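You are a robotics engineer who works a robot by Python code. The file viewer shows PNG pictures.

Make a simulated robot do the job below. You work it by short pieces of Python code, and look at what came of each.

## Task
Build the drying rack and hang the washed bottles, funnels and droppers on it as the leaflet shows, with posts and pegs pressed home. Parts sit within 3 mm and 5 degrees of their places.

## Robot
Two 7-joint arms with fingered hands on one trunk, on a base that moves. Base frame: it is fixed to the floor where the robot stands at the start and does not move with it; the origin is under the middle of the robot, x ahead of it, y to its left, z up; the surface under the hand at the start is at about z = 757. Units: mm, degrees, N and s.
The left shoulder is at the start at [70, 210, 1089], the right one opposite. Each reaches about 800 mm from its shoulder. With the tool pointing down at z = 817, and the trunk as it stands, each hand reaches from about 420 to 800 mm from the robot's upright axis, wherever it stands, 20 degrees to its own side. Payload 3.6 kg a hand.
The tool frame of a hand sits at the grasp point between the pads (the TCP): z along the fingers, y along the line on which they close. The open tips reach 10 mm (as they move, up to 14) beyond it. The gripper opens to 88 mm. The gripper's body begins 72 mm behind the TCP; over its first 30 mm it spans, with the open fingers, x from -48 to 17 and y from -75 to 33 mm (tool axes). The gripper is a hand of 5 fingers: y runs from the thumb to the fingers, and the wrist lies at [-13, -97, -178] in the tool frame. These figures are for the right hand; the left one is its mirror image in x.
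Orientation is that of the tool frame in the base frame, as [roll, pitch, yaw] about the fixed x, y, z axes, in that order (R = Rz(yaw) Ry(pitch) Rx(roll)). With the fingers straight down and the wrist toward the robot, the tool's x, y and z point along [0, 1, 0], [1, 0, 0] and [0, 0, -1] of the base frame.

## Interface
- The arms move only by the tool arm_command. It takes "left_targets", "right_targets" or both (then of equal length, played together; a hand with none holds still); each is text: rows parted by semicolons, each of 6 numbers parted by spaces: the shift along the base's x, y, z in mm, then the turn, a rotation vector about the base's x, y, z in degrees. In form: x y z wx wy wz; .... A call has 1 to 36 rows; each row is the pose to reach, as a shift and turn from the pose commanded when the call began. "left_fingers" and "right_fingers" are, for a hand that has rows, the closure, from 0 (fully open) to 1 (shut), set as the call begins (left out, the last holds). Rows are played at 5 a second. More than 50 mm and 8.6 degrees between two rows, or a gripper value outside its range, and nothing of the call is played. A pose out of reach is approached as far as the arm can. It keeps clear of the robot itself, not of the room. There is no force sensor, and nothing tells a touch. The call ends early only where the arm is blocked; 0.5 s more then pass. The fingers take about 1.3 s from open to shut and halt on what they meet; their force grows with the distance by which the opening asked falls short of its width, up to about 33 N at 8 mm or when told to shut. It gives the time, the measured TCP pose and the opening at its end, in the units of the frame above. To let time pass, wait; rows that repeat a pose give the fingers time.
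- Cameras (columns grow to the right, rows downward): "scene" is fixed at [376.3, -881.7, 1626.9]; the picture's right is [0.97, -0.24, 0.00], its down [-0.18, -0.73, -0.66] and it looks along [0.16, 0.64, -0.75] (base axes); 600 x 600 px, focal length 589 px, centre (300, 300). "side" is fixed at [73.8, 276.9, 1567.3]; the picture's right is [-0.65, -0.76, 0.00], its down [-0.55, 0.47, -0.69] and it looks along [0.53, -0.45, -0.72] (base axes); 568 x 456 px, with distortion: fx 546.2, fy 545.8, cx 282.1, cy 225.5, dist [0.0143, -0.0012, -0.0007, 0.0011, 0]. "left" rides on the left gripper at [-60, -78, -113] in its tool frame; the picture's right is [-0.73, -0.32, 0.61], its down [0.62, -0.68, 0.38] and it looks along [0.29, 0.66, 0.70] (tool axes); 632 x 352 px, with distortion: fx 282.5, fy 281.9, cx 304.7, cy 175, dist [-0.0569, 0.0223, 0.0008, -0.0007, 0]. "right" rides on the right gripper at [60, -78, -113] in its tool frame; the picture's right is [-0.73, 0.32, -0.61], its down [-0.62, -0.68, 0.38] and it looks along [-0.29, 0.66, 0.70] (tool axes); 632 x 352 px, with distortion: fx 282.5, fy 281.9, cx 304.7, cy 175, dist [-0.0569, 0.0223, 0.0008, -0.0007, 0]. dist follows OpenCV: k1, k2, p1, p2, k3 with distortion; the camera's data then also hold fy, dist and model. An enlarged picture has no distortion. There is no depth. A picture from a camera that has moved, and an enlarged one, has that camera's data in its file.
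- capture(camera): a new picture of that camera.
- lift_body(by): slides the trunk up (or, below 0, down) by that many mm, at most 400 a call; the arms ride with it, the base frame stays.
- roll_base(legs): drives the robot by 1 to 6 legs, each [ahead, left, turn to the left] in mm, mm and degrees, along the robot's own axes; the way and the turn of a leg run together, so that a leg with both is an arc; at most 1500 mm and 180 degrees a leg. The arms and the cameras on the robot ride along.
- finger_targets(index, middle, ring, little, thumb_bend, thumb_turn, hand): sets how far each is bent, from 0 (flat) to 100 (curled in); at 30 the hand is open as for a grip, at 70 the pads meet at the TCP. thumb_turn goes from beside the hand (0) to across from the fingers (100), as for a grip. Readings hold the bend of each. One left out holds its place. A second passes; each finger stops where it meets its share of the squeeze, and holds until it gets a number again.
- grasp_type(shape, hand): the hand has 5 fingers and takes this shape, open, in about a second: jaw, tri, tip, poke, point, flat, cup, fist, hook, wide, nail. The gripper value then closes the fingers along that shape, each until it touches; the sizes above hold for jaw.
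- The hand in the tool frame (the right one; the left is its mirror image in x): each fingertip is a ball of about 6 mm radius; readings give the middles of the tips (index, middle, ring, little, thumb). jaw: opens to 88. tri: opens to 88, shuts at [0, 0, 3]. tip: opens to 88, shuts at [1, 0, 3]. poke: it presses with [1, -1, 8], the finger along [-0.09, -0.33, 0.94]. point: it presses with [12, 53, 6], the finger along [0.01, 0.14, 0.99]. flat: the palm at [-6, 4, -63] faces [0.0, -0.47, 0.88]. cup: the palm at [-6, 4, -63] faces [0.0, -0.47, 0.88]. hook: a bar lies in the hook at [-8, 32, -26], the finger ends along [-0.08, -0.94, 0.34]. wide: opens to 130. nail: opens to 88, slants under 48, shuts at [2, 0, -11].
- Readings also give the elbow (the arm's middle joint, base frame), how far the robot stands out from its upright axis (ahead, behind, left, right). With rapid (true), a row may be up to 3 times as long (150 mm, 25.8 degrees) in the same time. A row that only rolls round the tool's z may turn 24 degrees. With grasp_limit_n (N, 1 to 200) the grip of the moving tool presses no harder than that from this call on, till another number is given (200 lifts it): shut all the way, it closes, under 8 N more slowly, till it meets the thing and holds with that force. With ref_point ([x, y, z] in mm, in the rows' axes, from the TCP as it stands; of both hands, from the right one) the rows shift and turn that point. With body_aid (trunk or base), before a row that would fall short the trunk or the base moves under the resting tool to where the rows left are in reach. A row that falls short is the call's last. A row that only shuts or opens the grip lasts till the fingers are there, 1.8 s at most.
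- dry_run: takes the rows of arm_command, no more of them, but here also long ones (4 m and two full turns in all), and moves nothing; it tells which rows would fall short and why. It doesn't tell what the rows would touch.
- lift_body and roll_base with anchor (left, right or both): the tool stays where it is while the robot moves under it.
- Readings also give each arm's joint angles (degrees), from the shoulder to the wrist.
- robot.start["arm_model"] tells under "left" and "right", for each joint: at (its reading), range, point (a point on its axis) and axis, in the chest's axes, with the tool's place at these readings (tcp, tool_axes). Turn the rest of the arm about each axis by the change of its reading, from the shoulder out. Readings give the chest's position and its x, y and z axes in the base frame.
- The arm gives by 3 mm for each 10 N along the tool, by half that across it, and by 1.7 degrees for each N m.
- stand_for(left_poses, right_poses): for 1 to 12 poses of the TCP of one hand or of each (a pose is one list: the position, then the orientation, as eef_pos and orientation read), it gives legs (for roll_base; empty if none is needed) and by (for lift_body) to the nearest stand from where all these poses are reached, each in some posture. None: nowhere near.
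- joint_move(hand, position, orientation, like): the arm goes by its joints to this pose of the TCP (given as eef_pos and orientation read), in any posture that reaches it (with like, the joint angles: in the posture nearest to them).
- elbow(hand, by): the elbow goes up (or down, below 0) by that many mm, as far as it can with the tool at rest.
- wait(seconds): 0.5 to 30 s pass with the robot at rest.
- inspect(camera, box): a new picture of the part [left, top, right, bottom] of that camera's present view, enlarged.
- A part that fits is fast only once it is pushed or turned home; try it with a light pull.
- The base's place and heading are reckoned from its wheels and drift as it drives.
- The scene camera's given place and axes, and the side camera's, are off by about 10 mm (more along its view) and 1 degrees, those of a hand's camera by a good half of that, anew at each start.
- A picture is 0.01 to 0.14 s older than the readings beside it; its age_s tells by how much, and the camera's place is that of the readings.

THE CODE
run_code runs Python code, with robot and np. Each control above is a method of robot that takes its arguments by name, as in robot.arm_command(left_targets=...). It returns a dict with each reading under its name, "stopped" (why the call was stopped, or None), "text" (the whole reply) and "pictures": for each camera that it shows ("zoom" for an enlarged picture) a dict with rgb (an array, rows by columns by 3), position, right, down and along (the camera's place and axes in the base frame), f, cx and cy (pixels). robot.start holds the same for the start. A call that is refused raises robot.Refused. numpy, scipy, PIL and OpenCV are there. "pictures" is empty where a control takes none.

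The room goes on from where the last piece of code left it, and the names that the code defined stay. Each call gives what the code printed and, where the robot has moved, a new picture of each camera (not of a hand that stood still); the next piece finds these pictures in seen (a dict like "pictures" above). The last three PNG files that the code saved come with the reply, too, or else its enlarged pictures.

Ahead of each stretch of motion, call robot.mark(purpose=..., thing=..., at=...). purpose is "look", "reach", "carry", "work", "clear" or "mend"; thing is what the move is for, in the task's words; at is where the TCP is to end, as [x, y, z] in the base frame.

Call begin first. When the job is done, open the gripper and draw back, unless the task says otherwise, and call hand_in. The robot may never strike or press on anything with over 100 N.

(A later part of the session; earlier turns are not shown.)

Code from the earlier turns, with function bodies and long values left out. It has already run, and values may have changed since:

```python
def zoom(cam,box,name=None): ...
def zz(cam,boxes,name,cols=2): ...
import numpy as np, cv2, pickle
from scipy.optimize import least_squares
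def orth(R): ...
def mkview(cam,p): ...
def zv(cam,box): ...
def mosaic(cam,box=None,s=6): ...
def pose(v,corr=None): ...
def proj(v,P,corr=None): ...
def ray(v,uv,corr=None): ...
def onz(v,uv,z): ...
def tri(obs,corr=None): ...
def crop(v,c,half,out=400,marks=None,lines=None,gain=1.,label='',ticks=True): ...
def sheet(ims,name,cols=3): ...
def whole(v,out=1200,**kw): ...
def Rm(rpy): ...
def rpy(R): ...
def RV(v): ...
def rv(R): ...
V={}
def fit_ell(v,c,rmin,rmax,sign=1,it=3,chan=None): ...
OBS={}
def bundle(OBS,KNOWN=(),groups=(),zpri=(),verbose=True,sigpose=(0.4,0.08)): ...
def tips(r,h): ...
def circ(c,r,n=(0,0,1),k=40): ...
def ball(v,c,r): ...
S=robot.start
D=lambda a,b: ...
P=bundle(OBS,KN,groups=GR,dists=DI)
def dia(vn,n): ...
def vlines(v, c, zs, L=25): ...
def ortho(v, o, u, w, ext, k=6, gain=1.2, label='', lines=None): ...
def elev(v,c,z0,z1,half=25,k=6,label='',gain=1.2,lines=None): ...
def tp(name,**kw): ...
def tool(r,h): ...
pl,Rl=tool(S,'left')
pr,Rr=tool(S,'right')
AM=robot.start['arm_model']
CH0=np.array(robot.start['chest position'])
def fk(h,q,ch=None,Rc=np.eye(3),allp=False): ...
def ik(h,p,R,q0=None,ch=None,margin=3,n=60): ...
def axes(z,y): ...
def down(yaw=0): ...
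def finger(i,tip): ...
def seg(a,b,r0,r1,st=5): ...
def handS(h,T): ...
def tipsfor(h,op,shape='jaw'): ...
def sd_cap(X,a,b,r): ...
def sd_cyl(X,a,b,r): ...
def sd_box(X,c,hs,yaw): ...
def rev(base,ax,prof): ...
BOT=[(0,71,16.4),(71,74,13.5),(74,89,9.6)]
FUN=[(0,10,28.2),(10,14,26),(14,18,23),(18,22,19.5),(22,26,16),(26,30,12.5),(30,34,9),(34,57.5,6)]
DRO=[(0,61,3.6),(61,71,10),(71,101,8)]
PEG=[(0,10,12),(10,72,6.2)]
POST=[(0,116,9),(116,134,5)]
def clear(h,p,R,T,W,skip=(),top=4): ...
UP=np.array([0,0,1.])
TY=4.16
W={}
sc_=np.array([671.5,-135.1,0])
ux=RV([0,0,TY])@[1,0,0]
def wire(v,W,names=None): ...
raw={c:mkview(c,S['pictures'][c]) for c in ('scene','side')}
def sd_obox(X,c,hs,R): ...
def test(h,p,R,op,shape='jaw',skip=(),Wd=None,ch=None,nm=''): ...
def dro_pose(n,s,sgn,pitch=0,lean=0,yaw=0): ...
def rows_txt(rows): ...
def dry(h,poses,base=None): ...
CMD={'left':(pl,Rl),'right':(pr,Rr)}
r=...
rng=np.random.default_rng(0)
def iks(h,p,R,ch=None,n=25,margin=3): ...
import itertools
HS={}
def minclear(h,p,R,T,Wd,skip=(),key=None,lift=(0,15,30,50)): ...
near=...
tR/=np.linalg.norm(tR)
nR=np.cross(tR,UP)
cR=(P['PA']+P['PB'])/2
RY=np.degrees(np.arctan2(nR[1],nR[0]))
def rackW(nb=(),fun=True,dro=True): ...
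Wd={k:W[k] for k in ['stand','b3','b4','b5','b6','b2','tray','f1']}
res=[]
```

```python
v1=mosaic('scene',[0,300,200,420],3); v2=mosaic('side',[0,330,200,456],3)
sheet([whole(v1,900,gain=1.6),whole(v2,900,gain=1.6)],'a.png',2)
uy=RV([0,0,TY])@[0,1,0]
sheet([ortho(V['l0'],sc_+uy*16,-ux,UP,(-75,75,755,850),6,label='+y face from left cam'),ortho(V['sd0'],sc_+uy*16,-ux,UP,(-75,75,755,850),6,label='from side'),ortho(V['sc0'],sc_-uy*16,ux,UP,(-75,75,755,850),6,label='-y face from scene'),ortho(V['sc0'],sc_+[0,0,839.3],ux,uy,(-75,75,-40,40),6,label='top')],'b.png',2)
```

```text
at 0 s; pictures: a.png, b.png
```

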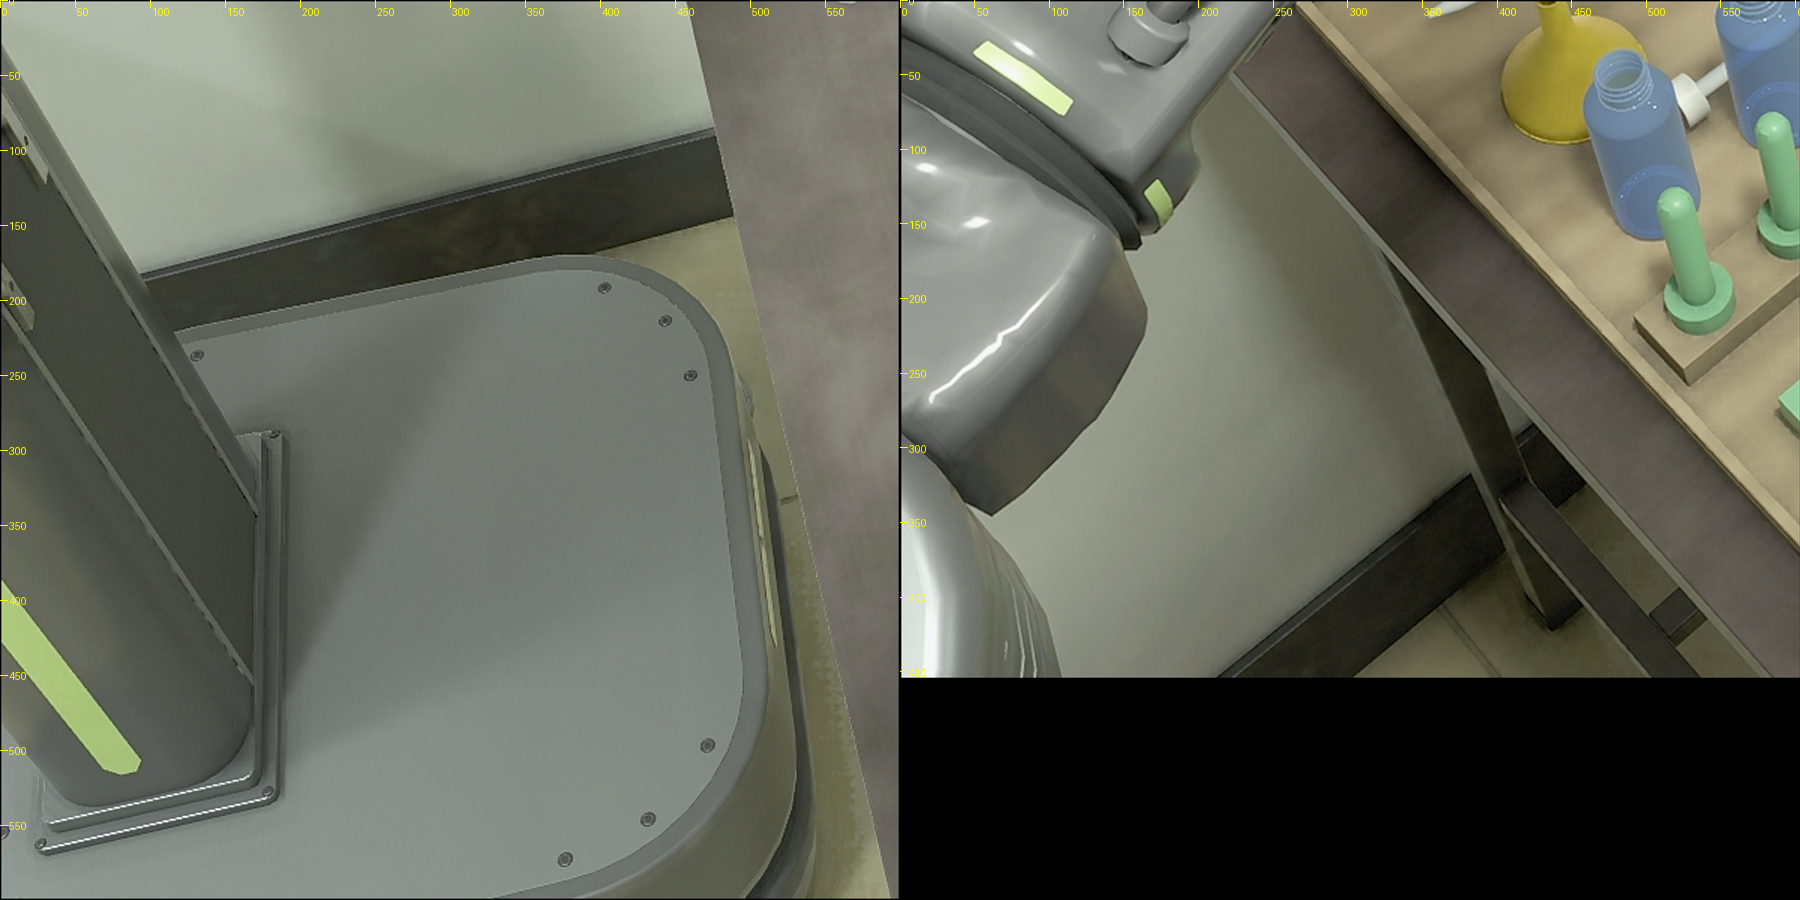

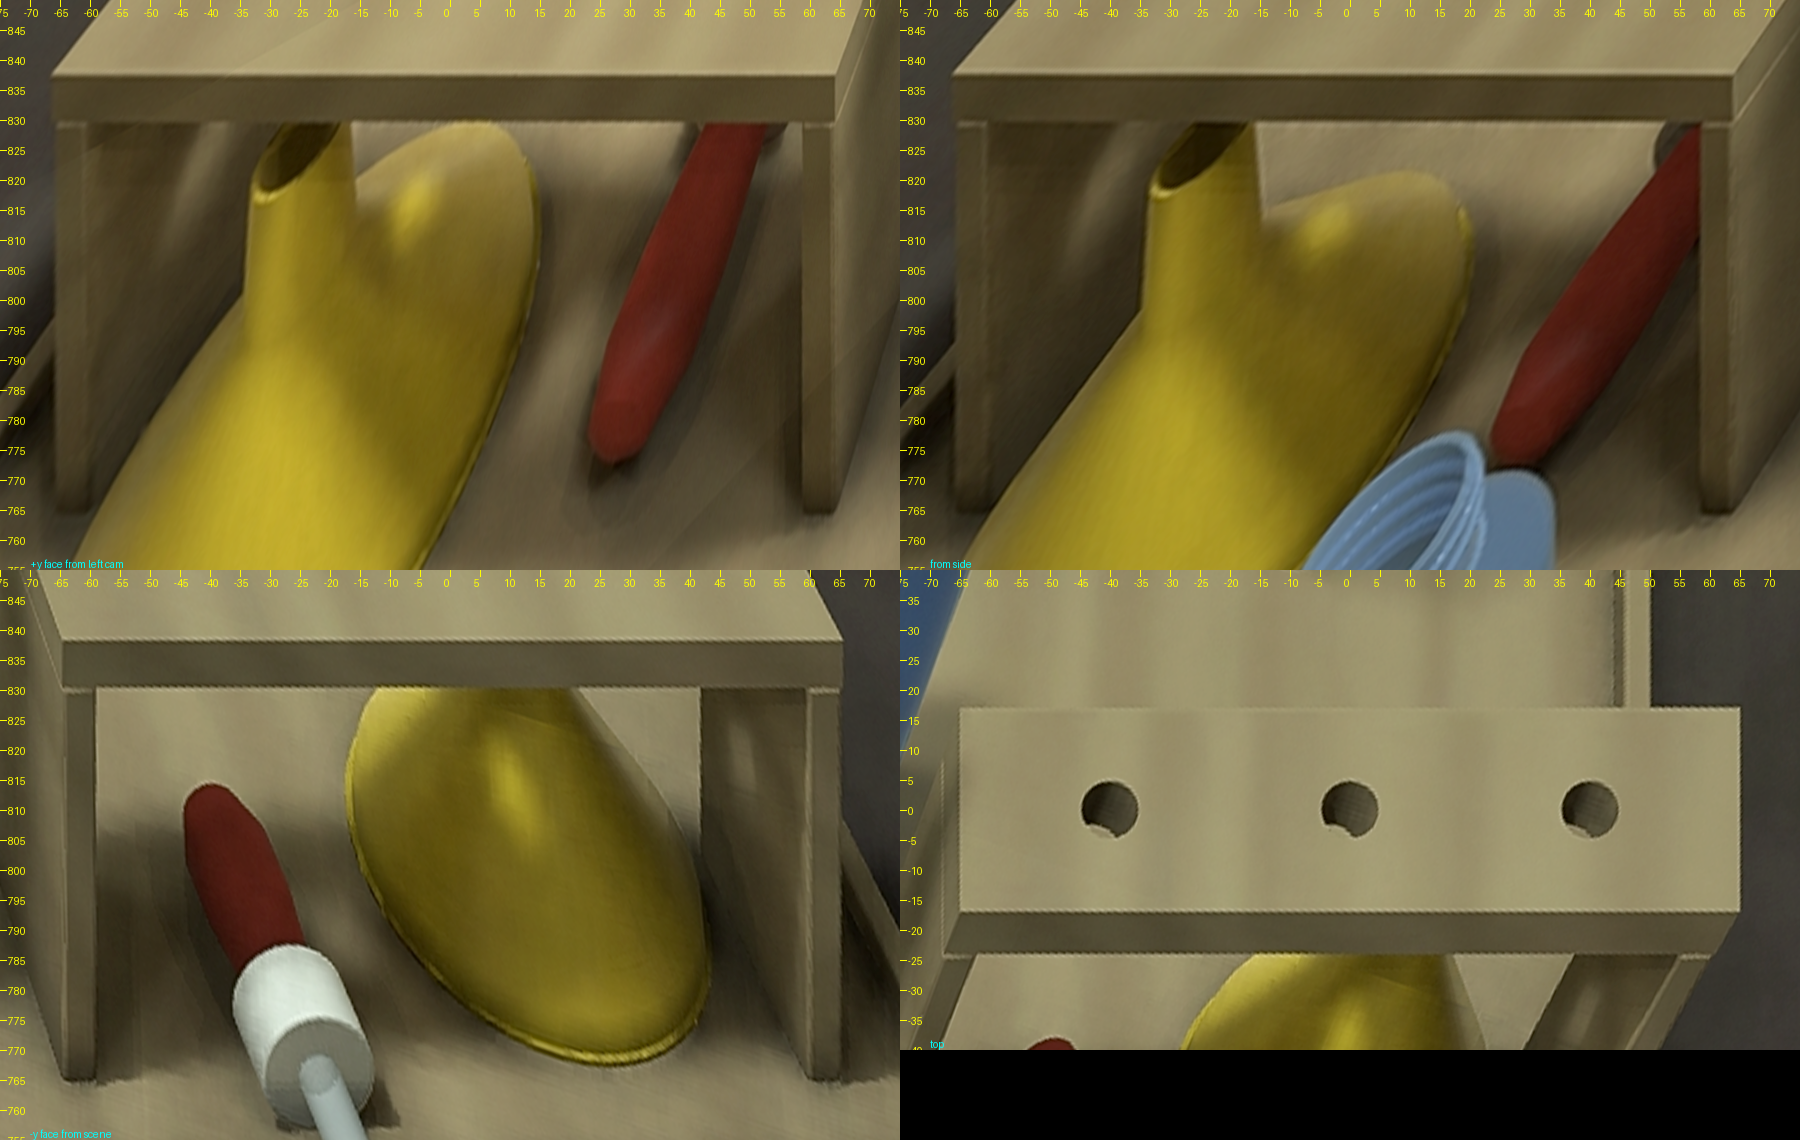

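```python
print('left wall foot',onz(v1,(488,143),0),onz(v1,(398,166),0),'far wall',onz(v2,(405,369),0),onz(v2,(305,453),0))
W['stand']=[(sd_box,(sc_+[0,0,835.3],[65,17,4],TY))]+[(sd_box,(sc_+s*62*ux+[0,0,798],[3,17,33],TY)) for s in(-1,1)]
Wd={k:W[k] for k in ['stand','b3','b4','b5','b6','b2','tray','f1']}
def f2pose(az,tilt,zz_,roll=0,off=1):
    a=np.radians(az); t=np.radians(tilt); z=np.array([np.cos(a)*np.sin(t),np.sin(a)*np.sin(t),-np.cos(t)]); y=np.array([-np.sin(a),np.cos(a),0])
    R=axes(z,y)@RV([0,0,roll]); return np.array([*P['f2'][:2],zz_])-R@[off,0,2.5],R
for shp,off in(('tip',-0.5),('tri',2)):
  res=[]
  for az,tilt,zz_,roll in itertools.product((-100,-90,-85,-80,-75,-70,-60),(30,35,40,45,50,55),(803,805,808),(-20,-10,0,10,20)):
    p,R=f2pose(az,tilt,zz_,roll,off)
    res.append((minclear('left',p,R,tipsfor('left',22,shp),Wd,key=('left',22,shp),lift=(0,)),az,tilt,zz_,roll))
  print(shp)
  for x in sorted(res)[::-1][:8]: print('  ',x)
  print('  roll0',sorted([x for x in res if x[4]==0])[::-1][:4])
```

```text
left wall foot [207.53 421.86   0.  ] [104.37 415.04   0.  ] far wall [878.14 157.22   0.  ] [868.85 270.78   0.  ]
tip
   ((3.7, 'stand', 'index'), -75, 40, 805, 0)
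   ((3.7, 'stand', 'index'), -75, 40, 803, 0)
   ((3.6, 'b6', 'palm'), -75, 45, 808, 0)
   ((2.9, 'b4', 'flange'), -75, 45, 803, -10)
   ((2.8, 'stand', 'thumb'), -75, 35, 803, 0)
   ((2.8, 'stand', 'thumb'), -80, 40, 803, -10)
   ((2.8, 'b6', 'palm'), -75, 45, 805, 0)
   ((2.7, 'stand', 'index'), -70, 35, 805, 10)
  roll0 [((3.7, 'stand', 'index'), -75, 40, 805, 0), ((3.7, 'stand', 'index'), -75, 40, 803, 0), ((3.6, 'b6', 'palm'), -75, 45, 808, 0), ((2.8, 'stand', 'thumb'), -75, 35, 803, 0)]
tri
   ((1.8, 'stand', 'thumb'), -75, 50, 805, -10)
   ((1.7, 'stand', 'index'), -75, 45, 808, 0)
   ((1.7, 'stand', 'index'), -75, 45, 805, 0)
   ((1.7, 'stand', 'index'), -75, 45, 803, 0)
   ((1.5, 'stand', 'thumb'), -80, 45, 805, -10)
   ((1.5, 'stand', 'index'), -80, 45, 803, -10)
   ((1.3, 'b4', 'flange'), -75, 55, 803, -20)
   ((1.1, 'b4', 'flange'), -75, 50, 803, -10)
  roll0 [((1.7, 'stand', 'index'), -75, 45, 808, 0), ((1.7, 'stand', 'index'), -75, 45, 805, 0), ((1.7, 'stand', 'index'), -75, 45, 803, 0), ((1.0, 'stand', 'index'), -75, 40, 805, 0)]
at 0 s; pictures: none, as the robot has not moved
```

```python
QN=np.array([90,30,-100,100,50,-60,85.])
def ikm(h,p,R,ch,q0=None):
    # posture with the best joint margin
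    lim=np.array(AM[h]['range']); p=np.array(p,float)
    best=None
    for s in ([QN,[60,40,-70,100,60,-40,40],[110,10,-120,80,60,-40,0]] if q0 is None else [q0]):
        def res(q):
            a,B=fk(h,q,ch); m=np.minimum(q-lim[:,0],lim[:,1]-q)
            return np.r_[(a-p),3*rv(B@R.T),np.maximum(0,25-m)**2*0.004,max(0,q[1]-75)*0.1]
        r=least_squares(res,np.array(s,float),max_nfev=60)
        q=r.x; m=np.minimum(q-lim[:,0],lim[:,1]-q); e=np.linalg.norm(r.fun[:6])
        sc=(m.min() if e<2 else -e-20)
        if best is None or sc>best[0]: best=(sc,q,int(m.argmin())+1)
        if sc>12: break
    return best
KP=[('right','g1',[508,120,843],down()),('right','g1up',[508,120,900],down()),('right','pb',[571,-140,880],down()),('right','h1',[412,-275,843],down()),('right','h3',[377,-431,843],down()),('right','PB',[476,-500,885],down()),
('right','rail',[452,-20,781],down(4)),('right','drop',[510,-351,1000],down(RY)),
('right','B4-90',P['h4']+UP*88,down(RY-90)@RV([0,20,0])),('right','B4-90up',P['h4']+UP*160,down(RY-90)@RV([0,20,0])),('right','B6-90',P['h6']+UP*88,down(RY-90)@RV([0,20,0])),('right','B1-90',P['h1']+UP*160,down(RY-75)@RV([0,20,0])),
('right','B4+90',P['h4']+UP*88,down(RY+90)@RV([0,-30,0])),('right','B6+90',P['h6']+UP*160,down(RY+90)@RV([0,-30,0])),('right','B1+90',P['h1']+UP*160,down(RY+90)@RV([0,-30,0])),('right','B3+90',P['h3']+UP*160,down(RY+90)@RV([0,-30,0])),
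('left','d1',*dro_pose('d1',17,1,-15,-10)),('left','d2',*dro_pose('d2',18,1,5,20)),('left','d3',*dro_pose('d3',25,1,20,-20)),('left','f2',*f2pose(-75,42,805)),('left','b5',[705,78,846],down()),('left','b4',[596,-74,846],down())]
for dx,dy,dz in [(0,-100,0),(0,-140,0),(0,-140,60),(0,-180,0)]:
    ch=CH0+[dx,dy,dz]
    print((dx,dy,dz),[(n,int(ikm(h,p,R,ch)[0]),ikm(h,p,R,ch)[2]) for h,n,p,R in KP])
```

```text
(0, -100, 0) [('g1', 0, 2), ('g1up', 0, 2), ('pb', 24, 6), ('h1', 3, 4), ('h3', 3, 4), ('PB', 19, 1), ('rail', 18, 6), ('drop', 14, 6), ('B4-90', 2, 3), ('B4-90up', -3, 7), ('B6-90', -6, 3), ('B1-90', -7, 7), ('B4+90', 14, 4), ('B6+90', 21, 4), ('B1+90', 1, 4), ('B3+90', 10, 4), ('d1', 33, 3), ('d2', 23, 6), ('d3', 0, 2), ('f2', 39, 2), ('b5', 24, 6), ('b4', 24, 6)]
(0, -140, 0) [('g1', -8, 2), ('g1up', -7, 2), ('pb', 24, 6), ('h1', 4, 4), ('h3', 0, 4), ('PB', 14, 6), ('rail', 14, 2), ('drop', 15, 6), ('B4-90', 4, 3), ('B4-90up', -2, 7), ('B6-90', -4, 3), ('B1-90', -4, 3), ('B4+90', 13, 4), ('B6+90', 15, 4), ('B1+90', 0, 4), ('B3+90', 4, 4), ('d1', 24, 3), ('d2', 24, 6), ('d3', 9, 2), ('f2', 45, 2), ('b5', 24, 6), ('b4', 24, 6)]
(0, -140, 60) [('g1', -9, 2), ('g1up', -8, 2), ('pb', 24, 6), ('h1', 9, 4), ('h3', 4, 4), ('PB', 21, 6), ('rail', 13, 2), ('drop', 16, 6), ('B4-90', 3, 3), ('B4-90up', 3, 7), ('B6-90', -2, 3), ('B1-90', -10, 3), ('B4+90', 17, 4), ('B6+90', 16, 4), ('B1+90', 1, 4), ('B3+90', 5, 4), ('d1', 39, 3), ('d2', 24, 6), ('d3', 6, 2), ('f2', 41, 2), ('b5', 24, 6), ('b4', 24, 6)]
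(0, -180, 0) [('g1', -25, 2), ('g1up', -23, 2), ('pb', 24, 6), ('h1', 7, 4), ('h3', -2, 4), ('PB', 19, 3), ('rail', 9, 2), ('drop', 16, 6), ('B4-90', 4, 6), ('B4-90up', -2, 7), ('B6-90', -1, 3), ('B1-90', -1, 7), ('B4+90', 13, 4), ('B6+90', 11, 4), ('B1+90', 1, 4), ('B3+90', 0, 4), ('d1', 37, 3), ('d2', 24, 6), ('d3', 13, 6), ('f2', 48, 3), ('b5', 24, 6), ('b4', 24, 6)]
at 0 s; pictures: none, as the robot has not moved
```

```python
for i in range(6,0,-1):
    Wd={k:v for k,v in W.items() if k not in ['pa','pb']+['g%d'%k for k in range(i,7)]}
    print('g%d'%i,[(yw,minclear('right',P['g%d'%i]*[1,1,0]+[0,0,840]-down(yw)@[-2,0,2.5],down(yw),tipsfor('right',26),Wd,key=('right',26))) for yw in (0,20,40,60)])
KP=[('right','g1',[508,120,843],down(40)),('right','g1up',[508,120,900],down(40)),('right','h1',[412,-275,843],down(40)),('right','h2',[394,-355,843],down(40)),('right','h3',[377,-431,843],down(40)),('right','PB',[476,-500,885],down()),
('right','rail',[452,-20,781],down(4)),('right','drop',[510,-351,1000],down(RY)),
('right','B4+90',P['h4']+UP*88,down(RY+90)@RV([0,-25,0])),('right','B6+90',P['h6']+UP*160,down(RY+90)@RV([0,-25,0])),('right','B1+90',P['h1']+UP*160,down(RY+90)),('right','B3+90',P['h3']+UP*160,down(RY+90)),
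('left','d1',*dro_pose('d1',17,1,-15,-10)),('left','d2',*dro_pose('d2',18,1,5,20)),('left','d3',*dro_pose('d3',25,1,15,-20)),('left','f2',*f2pose(-75,42,805)),('left','b5',[705,78,846],down()),('left','b4',[596,-74,846],down())]
for dx,dy,dz in [(0,-130,0),(0,-130,50),(0,-130,100),(-20,-140,30)]:
    ch=CH0+[dx,dy,dz]; o=[(n,ikm(h,p,R,ch)) for h,n,p,R in KP]
    print((dx,dy,dz),[(n,int(b[0]),b[2]) for n,b in o])
```

```text
g6 [(0, (27.7, 'b4', 'index')), (20, (20.9, 'g5', 'indextip')), (40, (12.2, 'g5', 'index')), (60, (3.5, 'g5', 'index'))]
g5 [(0, (18.7, 'b3', 'index')), (20, (16.8, 'b3', 'middle')), (40, (13.7, 'b3', 'middle')), (60, (5.1, 'g4', 'index'))]
g4 [(0, (11.5, 'b3', 'middle')), (20, (8.3, 'b3', 'ring')), (40, (6.2, 'b3', 'littletip')), (60, (4.4, 'g3', 'index'))]
g3 [(0, (4.4, 'b2', 'index')), (20, (1.4, 'b2', 'middle')), (40, (-0.8, 'b2', 'ring')), (60, (-1.0, 'b2', 'ring'))]
g2 [(0, (5.3, 'b2', 'ring')), (20, (3.9, 'b2', 'littletip')), (40, (4.9, 'b2', 'littletip')), (60, (4.6, 'b1', 'ring'))]
g1 [(0, (5.2, 'b1', 'middle')), (20, (1.9, 'b1', 'ring')), (40, (0.9, 'b1', 'littletip')), (60, (4.3, 'b1', 'littletip'))]
(0, -130, 0) [('g1', 7, 2), ('g1up', 7, 2), ('h1', 9, 4), ('h2', 8, 4), ('h3', 12, 4), ('PB', 14, 6), ('rail', 15, 2), ('drop', 15, 6), ('B4+90', 16, 4), ('B6+90', 20, 4), ('B1+90', 20, 4), ('B3+90', 10, 6), ('d1', 24, 3), ('d2', 24, 6), ('d3', 10, 2), ('f2', 44, 2), ('b5', 24, 6), ('b4', 24, 6)]
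(0, -130, 50) [('g1', 6, 2), ('g1up', 7, 2), ('h1', 12, 4), ('h2', 11, 4), ('h3', 15, 4), ('PB', 19, 3), ('rail', 15, 2), ('drop', 15, 6), ('B4+90', 19, 4), ('B6+90', 20, 4), ('B1+90', 20, 4), ('B3+90', 18, 6), ('d1', 31, 3), ('d2', 24, 6), ('d3', 8, 2), ('f2', 41, 2), ('b5', 24, 6), ('b4', 24, 6)]
(0, -130, 100) [('g1', 4, 2), ('g1up', 6, 2), ('h1', 17, 4), ('h2', 17, 4), ('h3', 20, 3), ('PB', 19, 3), ('rail', 15, 2), ('drop', 16, 6), ('B4+90', 23, 4), ('B6+90', 22, 4), ('B1+90', 22, 4), ('B3+90', 14, 6), ('d1', 24, 3), ('d2', 24, 6), ('d3', -24, 2), ('f2', 36, 2), ('b5', 24, 6), ('b4', 24, 6)]
(-20, -140, 30) [('g1', 2, 2), ('g1up', 3, 2), ('h1', 15, 4), ('h2', 13, 4), ('h3', 16, 4), ('PB', 18, 6), ('rail', 15, 2), ('drop', 16, 6), ('B4+90', 22, 4), ('B6+90', 20, 6), ('B1+90', 24, 4), ('B3+90', 16, 1), ('d1', 41, 3), ('d2', 24, 6), ('d3', 9, 2), ('f2', 38, 2), ('b5', 24, 6), ('b4', 24, 6)]
at 0 s; pictures: none, as the robot has not moved
```

```python
lib5=r'''
LOG=[]
def note(r):
    global ST
    ST=r; LOG.append({k:v for k,v in r.items() if k not in('pictures',)})
def rep(r,hs=('left','right')):
    print('t=%.1f'%r['time'],'stopped:',r['stopped'],[(k,v) for k,v in r.items() if 'short' in k or 'block' in k])
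    for h in hs:
        p,R=tool(r,h); print(' ',h,p,rpy(R),'err',p-CMD[h][0],rv(R@CMD[h][1].T),'open',r[h+'_opening'],'q',np.round(r[h+'_joint angles']).astype(int).tolist(),'elb',np.round(r[h+'_elbow']).astype(int).tolist())
def plan(start,wps,step=42,ang=8.0,blend=25,acc=14):
    # wps: (p,R[,max step on the way to it[,blend radius at it]]) -> list of poses at 5/s
    ps=[np.array(start[0],float)]+[np.array(w[0],float) for w in wps]; Rs=[start[1]]+[w[1] for w in wps]
    vm=[w[2] if len(w)>2 else step for w in wps]; bl=[w[3] if len(w)>3 else blend for w in wps]
    k=step/ang; Ls=[max(np.linalg.norm(ps[i+1]-ps[i]),k*np.linalg.norm(rv(Rs[i+1]@Rs[i].T)),1e-3) for i in range(len(wps))]
    cum=np.r_[0,np.cumsum(Ls)]
    def lin(s):
        i=min(len(Ls)-1,max(0,np.searchsorted(cum,s,side='right')-1)); u=(s-cum[i])/Ls[i]
        return ps[i]+(ps[i+1]-ps[i])*u,RV(rv(Rs[i+1]@Rs[i].T)*u)@Rs[i],i
    def at(s):
        p,R,i=lin(s)
        for j in range(1,len(Ls)):
            b=min(bl[j-1],Ls[j-1]/2,Ls[j]/2)
            if b>0 and abs(s-cum[j])<b:
                u=(s-cum[j]+b)/(2*b); p=(1-u)**2*lin(cum[j]-b)[0]+2*u*(1-u)*ps[j]+u*u*lin(cum[j]+b)[0]
        return p,R
    n=max(20,int(cum[-1]*2)); ss=np.linspace(0,cum[-1],n); ds=ss[1]; v=np.array([vm[lin(s)[2]] for s in ss],float); v[0]=min(v[0],3); v[-1]=min(v[-1],2)
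    for i in range(1,n): v[i]=min(v[i],np.sqrt(v[i-1]**2+2*acc*ds))
    for i in range(n-2,-1,-1): v[i]=min(v[i],np.sqrt(v[i+1]**2+2*acc*ds))
    T=np.r_[0,np.cumsum(ds/((v[1:]+v[:-1])/2))]; N=max(1,int(np.ceil(T[-1]-0.05)))
    return [at(np.interp(T[-1]*(i+1)/N,T,ss)) for i in range(N)]
def mkrows(h,poses):
    p0,R0=CMD[h]; return [np.r_[p-p0,rv(R@R0.T)] for p,R in poses]
def play(left=None,right=None,lf=None,rf=None,lim=None,dry=False,quiet=False):
    d={h:list(x) for h,x in(('left',left),('right',right)) if x is not None}; n=max(len(x) for x in d.values())
    for h in d: d[h]+= [d[h][-1]]*(n-len(d[h]))
    assert n<=36,n
    kw={h+'_targets':rows_txt(mkrows(h,d[h])) for h in d}
    if dry:
        r=robot.dry_run(**kw); print(n,'rows;',[l for l in r['text'].split('\n') if 'fingertips' not in l]); return r
    if lf is not None: kw['left_fingers']=float(lf)
    if rf is not None: kw['right_fingers']=float(rf)
    if lim is not None: kw['grasp_limit_n']=lim
    r=robot.arm_command(**kw); note(r)
    for h in d: CMD[h]=d[h][-1]
    if not quiet: rep(r,list(d))
    if r['stopped'] or any('short' in k for k in r): print(r['text']); raise RuntimeError('stopped')
    return r
def go(h,wps,f=None,lim=None,dry=False,quiet=False,**kw):
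    return play(**{h:plan(CMD[h],wps,**kw),h[0]+'f':f},lim=lim,dry=dry,quiet=quiet)
def grip(h,f,lim=None,n=1): return play(**{h:[CMD[h]]*n,h[0]+'f':f},lim=lim)
def cl(op): return float(np.clip(1-op/88.,0,1))
def jmove(h,p,R,like):
    r=robot.joint_move(hand=h,position=[float(x) for x in p],orientation=[float(x) for x in rpy(R)],like=[float(x) for x in like]); note(r); CMD[h]=(np.array(p,float),R); rep(r,[h]); return r
def mark(pu,th,at): robot.mark(purpose=pu,thing=th,at=[float(round(x,1)) for x in at])
def checkpath(h,poses,T,Wd,skip=()):
    x=handS(h,T); HS['tmp']=x; best=[]; prev=poses[0]
    for i,(p,R) in enumerate(poses):
        for u in (0.5,1):
            best.append((minclear(h,prev[0]+(p-prev[0])*u,RV(rv(R@prev[1].T)*u)@prev[1],T,Wd,skip,key='tmp',lift=(0,)),i))
        prev=(p,R)
    return min(best)
'''
open('lib5.py','w').write(lib5); exec(lib5); ST=S
def jpath(h,q0,q1):
    for u in np.linspace(0,1,7):
        q=np.array(q0)*(1-u)+np.array(q1)*u; p,R,pts,_=fk(h,q,allp=True); print('  ',np.round(p),'z',R[:,2],'elbow',np.round(pts[3]),'wrist',np.round(pts[5]))
RLp=RV([0,-40,0])@down(); pLp=np.array([590,295,1020.])
qL,e=ik('left',pLp,RLp,[45,12,-20,105,20,-60,10]); print(qL,e); jpath('left',S['left_joint angles'],qL)
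pR0=np.array([571.3,-142.2,965])-down(40)@[-2,0,0]
b=ikm('right',pR0,down(40),CH0); print(b); qR=b[1]; jpath('right',S['right_joint angles'],qR)
print(clear('right',pR0-[0,0,84.5],down(40),tipsfor('right',34),W,['pb']))
```

```text
[ 28.15  30.86   1.08 121.16  22.04 -69.84  15.51] 0.0019641612000579362
   [ 560.   91. 1033.] z [ 0. -0. -1.] elbow [ 326.  360. 1176.] wrist [ 463.  103. 1211.]
   [ 556.   49. 1034.] z [ 0.08 -0.09 -0.99] elbow [ 339.  358. 1122.] wrist [ 451.   98. 1200.]
   [ 560.   35. 1045.] z [ 0.18 -0.2  -0.96] elbow [ 341.  357. 1066.] wrist [ 444.  113. 1191.]
   [ 573.   52. 1057.] z [ 0.31 -0.28 -0.91] elbow [ 329.  358. 1010.] wrist [ 441.  146. 1178.]
   [ 591.  104. 1060.] z [ 0.45 -0.3  -0.84] elbow [305. 360. 957.] wrist [ 436.  193. 1158.]
   [ 601.  188. 1048.] z [ 0.58 -0.21 -0.79] elbow [269. 364. 910.] wrist [ 425.  249. 1129.]
   [ 590.  295. 1020.] z [ 0.64  0.   -0.77] elbow [221. 368. 871.] wrist [ 402.  308. 1094.]
(np.float64(24.999938548555548), array([ 99.88,  47.69, -94.06,  98.03,  89.72, -56.  ,  12.39]), 6)
   [ 409. -337. 1043.] z [ 0.  0. -1.] elbow [  49. -478. 1241.] wrist [ 311. -350. 1221.]
   [ 427. -360. 1026.] z [ 0.05  0.17 -0.98] elbow [  49. -506. 1175.] wrist [ 321. -400. 1194.]
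   [ 455. -349.  998.] z [ 0.05  0.3  -0.95] elbow [  77. -517. 1117.] wrist [ 349. -417. 1158.]
   [ 489. -308.  975.] z [ 0.02  0.37 -0.93] elbow [ 128. -513. 1078.] wrist [ 393. -399. 1128.]
   [ 522. -247.  962.] z [-0.03  0.34 -0.94] elbow [ 190. -494. 1066.] wrist [ 441. -351. 1117.]
   [ 548. -186.  959.] z [-0.05  0.22 -0.97] elbow [ 250. -461. 1084.] wrist [ 480. -284. 1123.]
   [ 570. -141.  965.] z [ 0.  0. -1.] elbow [ 296. -418. 1127.] wrist [ 504. -213. 1143.]
[(9.4, 'pa', 'thumb'), (34.3, 'stand', 'middletip'), (40.8, 'b4', 'indextip'), (63.4, 'g6', 'indextip')]
at 0 s; pictures: none, as the robot has not moved
```

```python
lim=np.array(AM['left']['range'])
def res(q):
    a,B,pts,_=fk('left',q,allp=True); return np.r_[a-pLp,3*rv(B@RLp.T),0.05*(pts[3,1]-305)]
qL=least_squares(res,qL).x; print(qL); jpath('left',S['left_joint angles'],qL)
assert abs(qL[5])<78
mark('clear','left hand out of the way of the pegs',pLp)
r=jmove('left',pLp,RLp,qL)
mark('reach','post',pR0-[0,0,84.5])
r=jmove('right',pR0,down(40),qR); print(r['text'])
```

```text
[ 29.47  17.21   9.04 121.16  18.93 -74.88   1.43]
   [ 560.   91. 1033.] z [ 0. -0. -1.] elbow [ 326.  360. 1176.] wrist [ 463.  103. 1211.]
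   [ 551.   33. 1043.] z [ 0.1  -0.07 -0.99] elbow [ 345.  347. 1124.] wrist [ 444.   85. 1208.]
   [ 550.    6. 1067.] z [ 0.23 -0.19 -0.96] elbow [ 351.  336. 1068.] wrist [ 433.   92. 1208.]
   [ 562.   19. 1091.] z [ 0.36 -0.29 -0.88] elbow [ 345.  326. 1009.] wrist [ 429.  124. 1203.]
   [ 585.   75. 1099.] z [ 0.5  -0.32 -0.8 ] elbow [324. 318. 951.] wrist [ 429.  175. 1183.]
   [ 602.  171. 1077.] z [ 0.62 -0.22 -0.75] elbow [289. 312. 897.] wrist [ 424.  239. 1146.]
   [ 590.  295. 1020.] z [ 0.64  0.   -0.77] elbow [240. 305. 850.] wrist [ 402.  308. 1094.]
t=1.2 stopped: stopped (left hand): the arm was blocked; the commanded pose is now the measured one []
  left [ 579.7  111.  1017.8] [174.1   5.1  89.1] err [ -10.3 -184.    -2.2] [-4.68 34.12 -2.39] open 87.7 q [101, 42, -86, 105, 64, -76, 68] elb [315, 390, 1141]
t=4.4 stopped: None []
  right [ 572.1 -140.8  964.5] [180.   -0.2 130. ] err [ 2.09 -0.13 -0.5 ] [0.15 0.13 0.  ] open 87.7 q [100, 48, -94, 98, 89, -57, 13] elb [295, -421, 1126]
time: 4.4
left_eef_pos: [580.0, 110.8, 1018.3]
left_orientation: [174.2, 5.0, 89.0]
left_opening: 87.7
left_shape: jaw
left_bend: [30.0, 30.0, 30.0, 30.0, 30.0, 97.0]
left_fingertips: [[-5.0, 48.7, 1.9], [8.7, 49.5, 3.4], [23.7, 50.0, -0.1], [35.5, 48.4, -16.1], [0.0, -49.9, 1.5]]
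left_joint angles: [100.5, 41.3, -85.7, 105.0, 63.7, -75.8, 67.7]
left_elbow: [314.7, 390.7, 1133.5]
right_eef_pos: [572.1, -140.8, 964.5]
right_orientation: [180.0, -0.2, 130.0]
right_opening: 87.7
right_shape: jaw
right_bend: [30.0, 30.0, 30.0, 30.0, 30.0, 97.0]
right_fingertips: [[4.9, 49.2, 1.5], [-9.6, 49.8, 2.8], [-22.7, 50.0, -0.4], [-36.2, 48.4, -15.8], [-0.2, -50.4, 1.0]]
right_joint angles: [100.0, 47.5, -93.5, 98.5, 89.3, -56.6, 13.1]
right_elbow: [294.6, -420.6, 1126.2]
trunk travel left (down, up): [-624.0, 316.0]
robot x, y, heading: [0.2, 2.4, -0.0]
stands out: [642.0, 267.0, 452.0, 488.0]
chest position: [2.3, -3.4, 1087.9]
chest axes: [[1.0, 0.0, -0.0029], [0.0, 1.0, 0.0036], [0.0029, -0.0036, 1.0]]
at 4 s; pictures: scene, right, left, side
```

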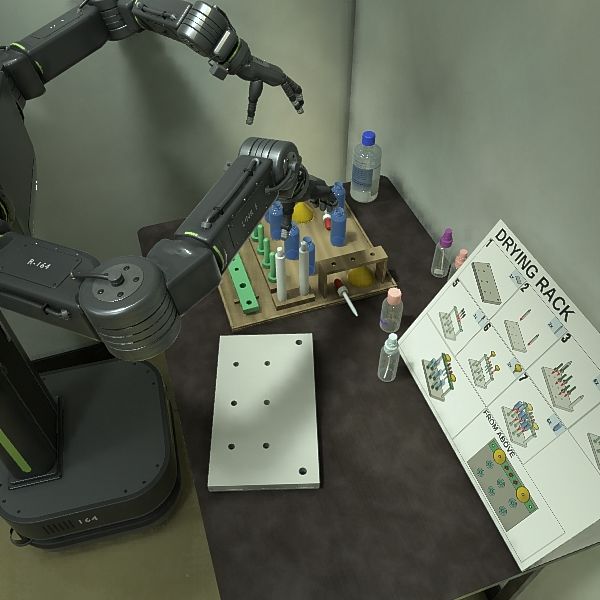

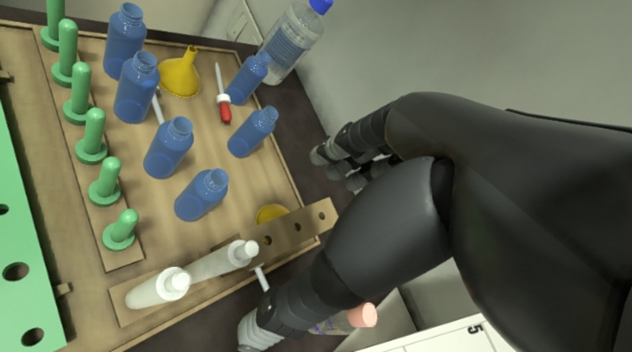

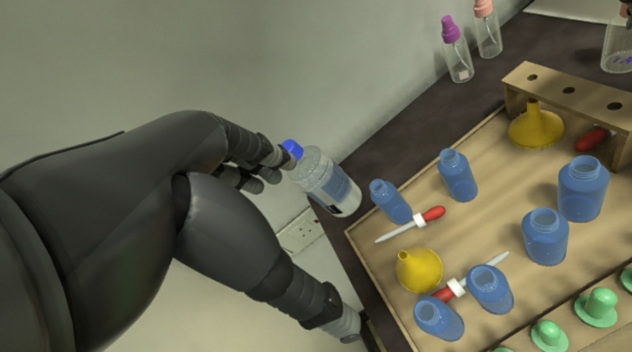

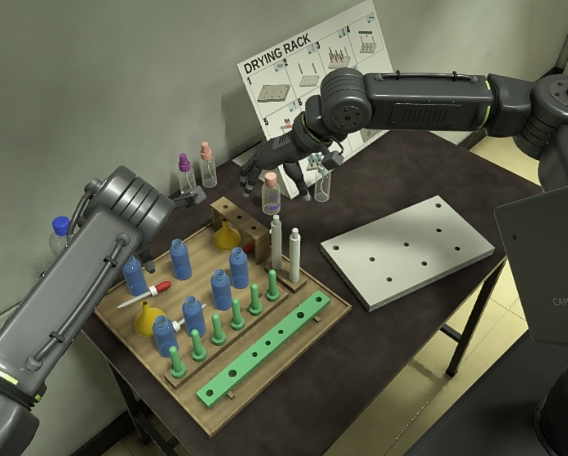

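```python
V['r1']=mosaic('right',[0,0,400,352],4); V['l1']=mosaic('left',[330,0,632,352],4); ST1=ST
V['sc1']=mosaic('scene',[200,40,340,250]); V['sd1']=mosaic('side',[220,100,360,220])
mark('mend','left elbow off the wall',ST['right_eef_pos'])
r=robot.roll_base(legs=[[0,-130,0]],anchor='both'); note(r); print(r['text'])
```

```text
time: 7.8
left_eef_pos: [580.1, 111.0, 1017.5]
left_orientation: [174.0, 5.2, 88.9]
left_opening: 87.7
left_shape: jaw
left_bend: [30.0, 30.0, 30.0, 30.0, 30.0, 97.0]
left_fingertips: [[-5.0, 48.7, 1.9], [8.7, 49.5, 3.4], [23.7, 50.0, -0.1], [35.5, 48.4, -16.1], [0.0, -49.9, 1.5]]
left_joint angles: [99.4, 59.5, -84.0, 105.2, 70.1, -69.2, 50.1]
left_elbow: [251.6, 327.5, 1118.9]
right_eef_pos: [569.4, -141.5, 965.2]
right_orientation: [-179.9, 0.2, 130.0]
right_opening: 87.7
right_shape: jaw
right_bend: [30.0, 30.0, 30.0, 30.0, 30.0, 97.0]
right_fingertips: [[4.9, 49.2, 1.5], [-9.6, 49.8, 2.8], [-22.7, 50.0, -0.4], [-36.2, 48.4, -15.8], [-0.2, -50.4, 1.0]]
right_joint angles: [100.8, 28.4, -94.2, 93.2, 82.1, -57.1, 29.5]
right_elbow: [347.3, -463.7, 1136.1]
trunk travel left (down, up): [-623.0, 317.0]
robot x, y, heading: [1.9, -131.1, -0.3]
stands out: [642.0, 267.0, 529.0, 394.0]
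chest position: [2.0, -131.1, 1087.3]
chest axes: [[1.0, -0.0033, -0.0032], [0.0033, 1.0, -0.0011], [0.0032, 0.0011, 1.0]]
at 8 s; pictures: scene, side, 211_zoom.png, 212_zoom.png, 213_zoom.png
```

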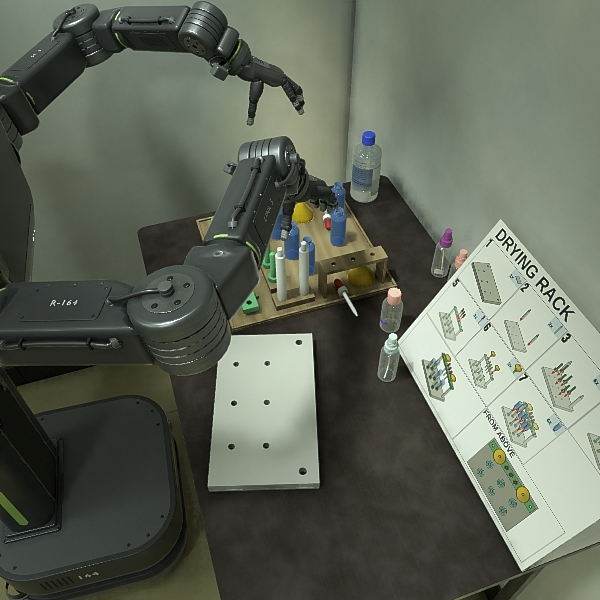

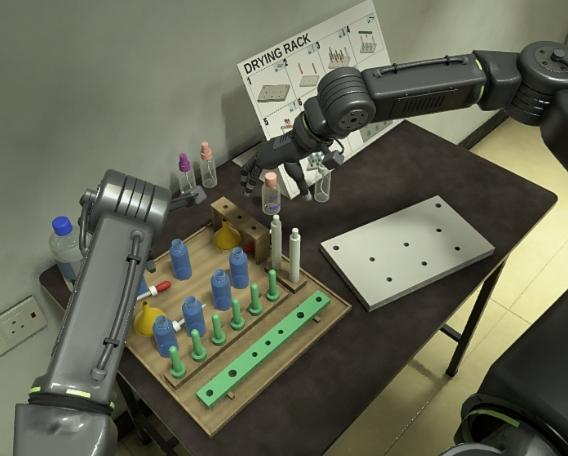

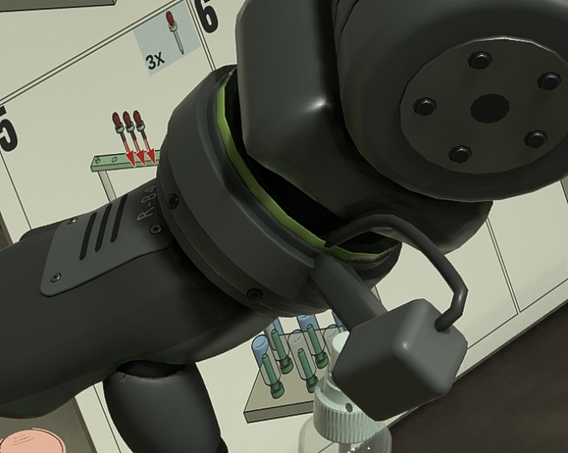

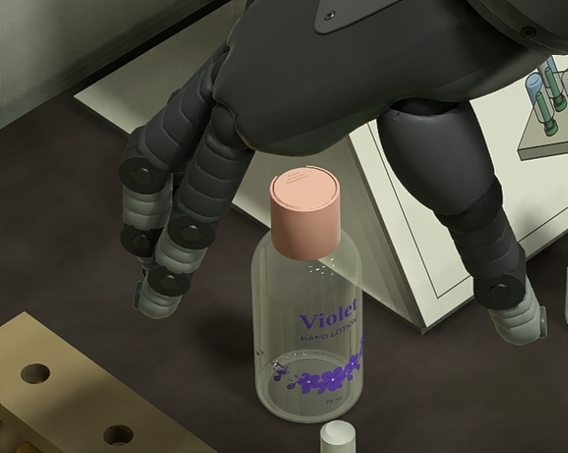

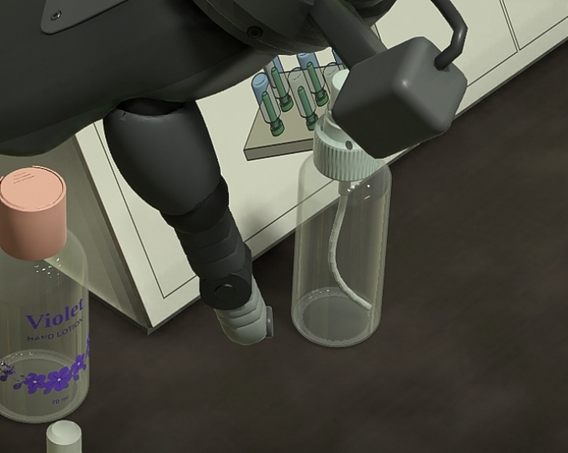

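```python
V['r2']=mosaic('right',[0,0,400,352],4); V['l2']=mosaic('left',[330,0,632,352],4); ST2=ST
V['sc2']=mosaic('scene',[200,40,340,250]); V['sd2']=mosaic('side',[220,100,360,220])
def inview(v,u,m=30): return m<u[0]<v['rgb'].shape[1]-m and m<u[1]<v['rgb'].shape[0]-m
HD={'PA':12.55,'PB':12.55,'r1':11.3,'r7':11.3,'r2':13.5,'r6':13.5,'r3':9.1,'r4':9.1,'r5':9.1,'s1':9.45,'s2':9.45,'s3':9.45,**{'h%d'%i:10.7 for i in range(1,7)}}
def findhole(v,n,P3=None):
    P3=P[n] if P3 is None else P3
    u=proj(v,P3); L=proj(v,circ(P3,HD[n]/2)); d=np.linalg.norm(L-u,axis=1)
    c,ab,E=fit_ell(v,u,max(2,d.min()*0.45),d.max()*1.35+3)
    return c-(cv2.fitEllipse(L.astype(np.float32))[0]-u),E
ims=[]
for vn,ns in [('r1',['r1','r2','s1','s2','s3']),('r2',['r1','r2','s1','s2','s3']),('l1',['s1','s2','s3']),('l2',['s1','s2','s3'])]:
    for n in ns:
        u=proj(V[vn],P[n])
        if not inview(V[vn],u): continue
        c,E=findhole(V[vn],n); OBS[(vn,n)]=c; print(vn,n,c-u); ims.append(crop(V[vn],u,60,200,marks=[u],lines=[E],label=vn+n,ticks=False))
sheet(ims,'a.png',6)
ims=[]
for vn,ns in [('r1',['pa','pb','f1','d1','b3','b4']),('r2',['pa','pb','f1','d1','b3','b4']),('l1',['f1','d1','d2','b1','b3','b5']),('l2',['f1','d1','d2','b1','b3','b5'])]:
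    for n in ns:
        u=proj(V[vn],P[n]); ims.append(crop(V[vn],u,60,240,marks=[u],lines=[proj(V[vn],circ(P[n],{'p':4,'f':5.2,'d':.1,'b':9.1}[n[0]]))],label=vn+n,ticks=False))
sheet(ims,'b.png',6)
```

```text
r1 r1 [ 7.62 -2.04]
r1 r2 [ 7.45 -1.16]
r1 s1 [ 2.39 -0.49]
r1 s2 [ 2.01 -0.57]
r1 s3 [ 1.61 -0.49]
r2 r1 [ 1.36 -3.07]
r2 r2 [ 1.8 -2.1]
r2 s1 [-2.25 -0.59]
r2 s2 [-2.16 -0.3 ]
r2 s3 [-2.33 -0.29]
l1 s1 [-10.45   2.39]
l1 s2 [-8.95  2.18]
l1 s3 [-7.94  2.  ]
l2 s1 [0.61 5.33]
l2 s2 [0.7  4.53]
l2 s3 [0.58 3.9 ]
at 8 s; pictures: a.png, b.png
```

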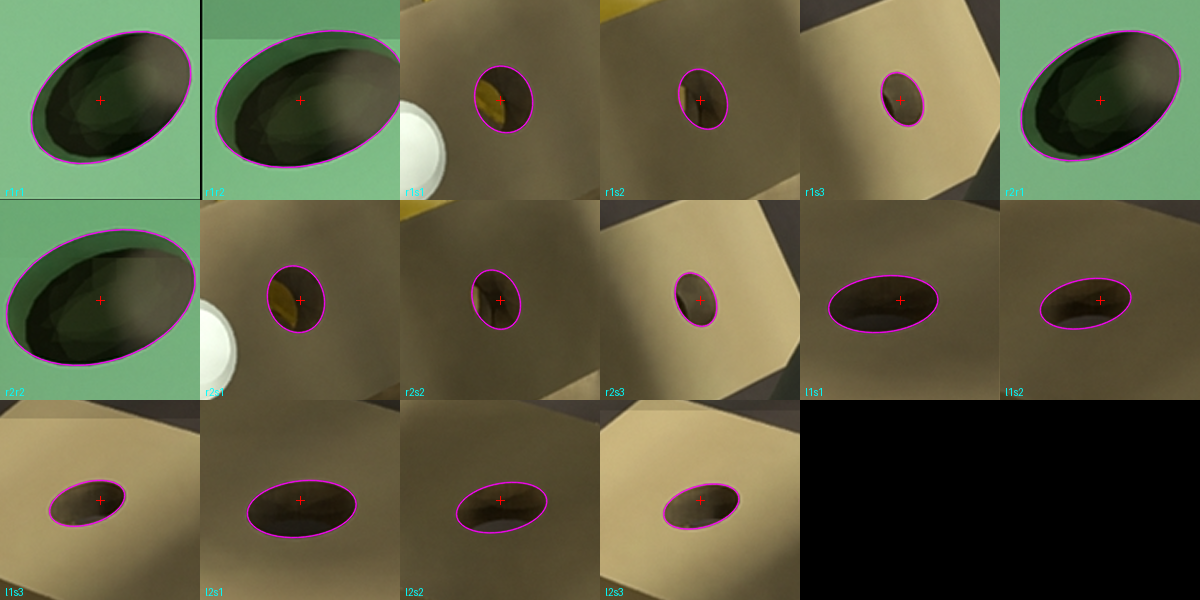

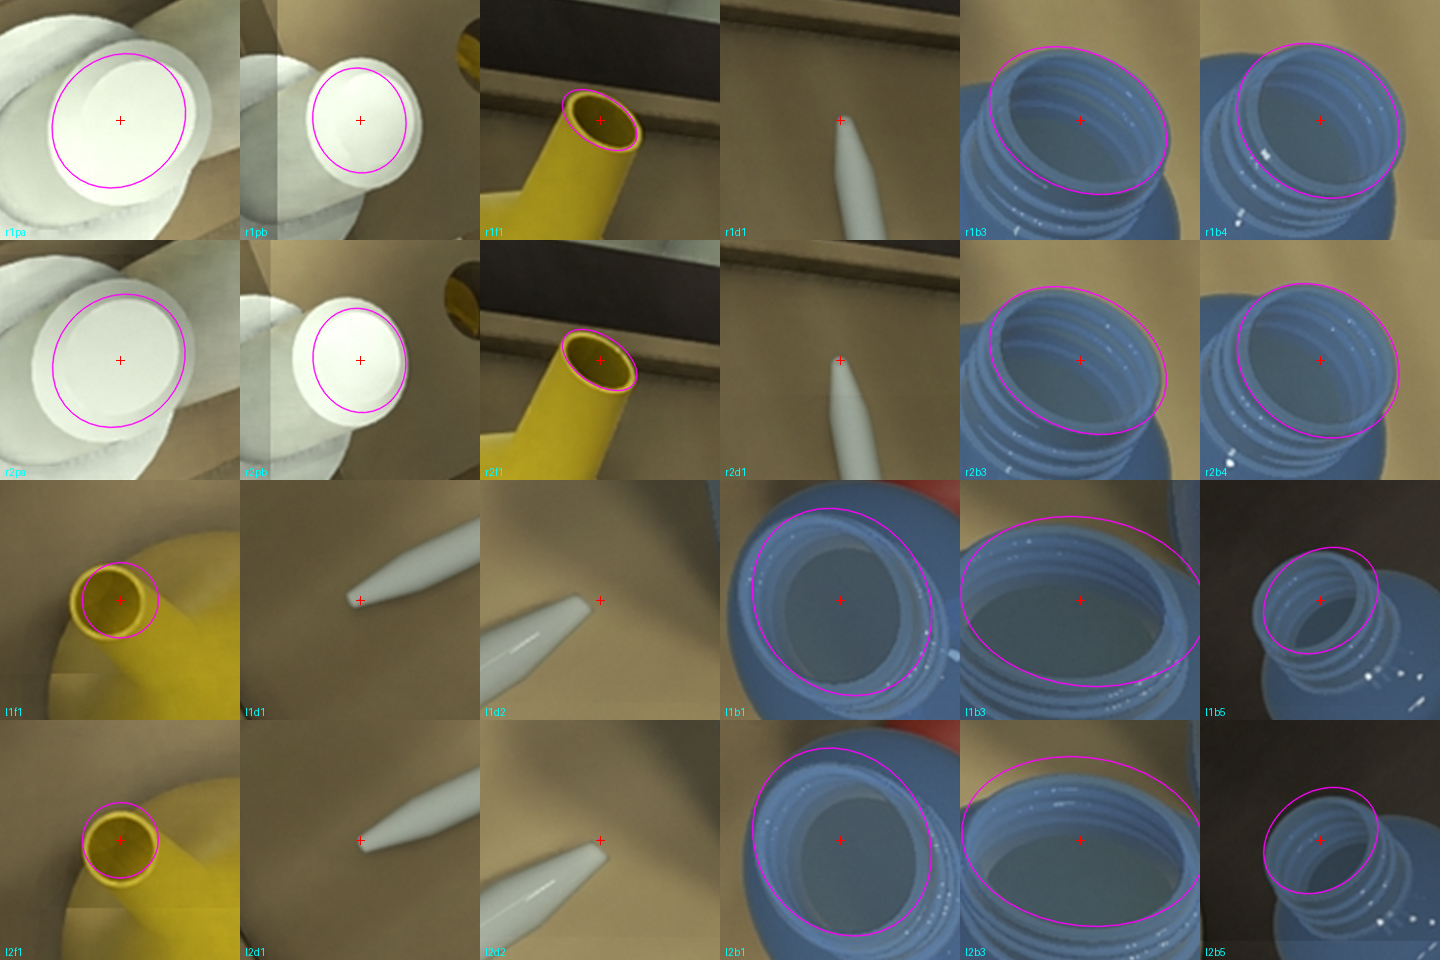

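```python
CMD['left']=tool(ST,'left'); CH=np.array(ST['chest position'])
pg=np.array([571.3,-142.2,878])-down(40)@[-2,0,2.5]
mark('reach','post',pg)
r=go('right',[(pg,down(40),22)],f=cl(36))
print(r['right_fingertips'],r['right_bend'])
def boxof(cam,pts,m=25):
    v=raw[cam] if cam in raw else mkview(cam,robot.capture(camera=cam)['pictures'][cam])
    u=proj(v,np.array(pts)); return [u[:,0].min()-m,u[:,1].min()-m,u[:,0].max()+m,u[:,1].max()+m]
def look(pts,cams=('scene','side'),m=14,s=6): return {c:mosaic(c,boxof(c,pts,m if c in raw else 2*m),s if c in raw else 4) for c in cams}
def handview(h,vs,half=70,out=600,c=None,gain=1.6,extra=None):
    p,R=tool(ST,h); Sx,N=handS(h,ST[h+'_fingertips']); ims=[]
    for cam,v in vs.items():
        cc=p-R[:,2]*25 if c is None else np.array(c); pp,RR,f=pose(v); z=(cc-pp)@RR[:,2]
        L=[ball(v,t,6) for t in tips(ST,h)]+(extra(v) if extra else [])
        ims.append(crop(v,proj(v,cc),half*f/z,out,lines=L,gain=gain,label=cam))
    return ims
vs=look([pg+[0,0,90],pg-[0,0,40],pg+[60,0,0],pg-[60,0,0]]); vs['right']=mosaic('right',[150,100,420,352],3)
sheet(handview('right',vs),'a.png')
```

```text
t=10.3 stopped: None []
  right [ 568.4 -144.9  881.2] [180.    0.1 130. ] err [-1.61 -4.23  0.7 ] [-0.08 -0.06 -0.  ] open 35.2 q [92, 29, -98, 94, 72, -50, 34] elb [349, -466, 1097]
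[[4.8, 23.6, 3.2], [-8.3, 23.6, 2.9], [-22.2, 25.1, 0.0], [-36.5, 25.1, -9.8], [-0.2, -23.7, 2.9]] [54.0, 53.0, 53.0, 54.0, 55.0, 100.0]
at 10 s; pictures: scene, right, side, a.png
```

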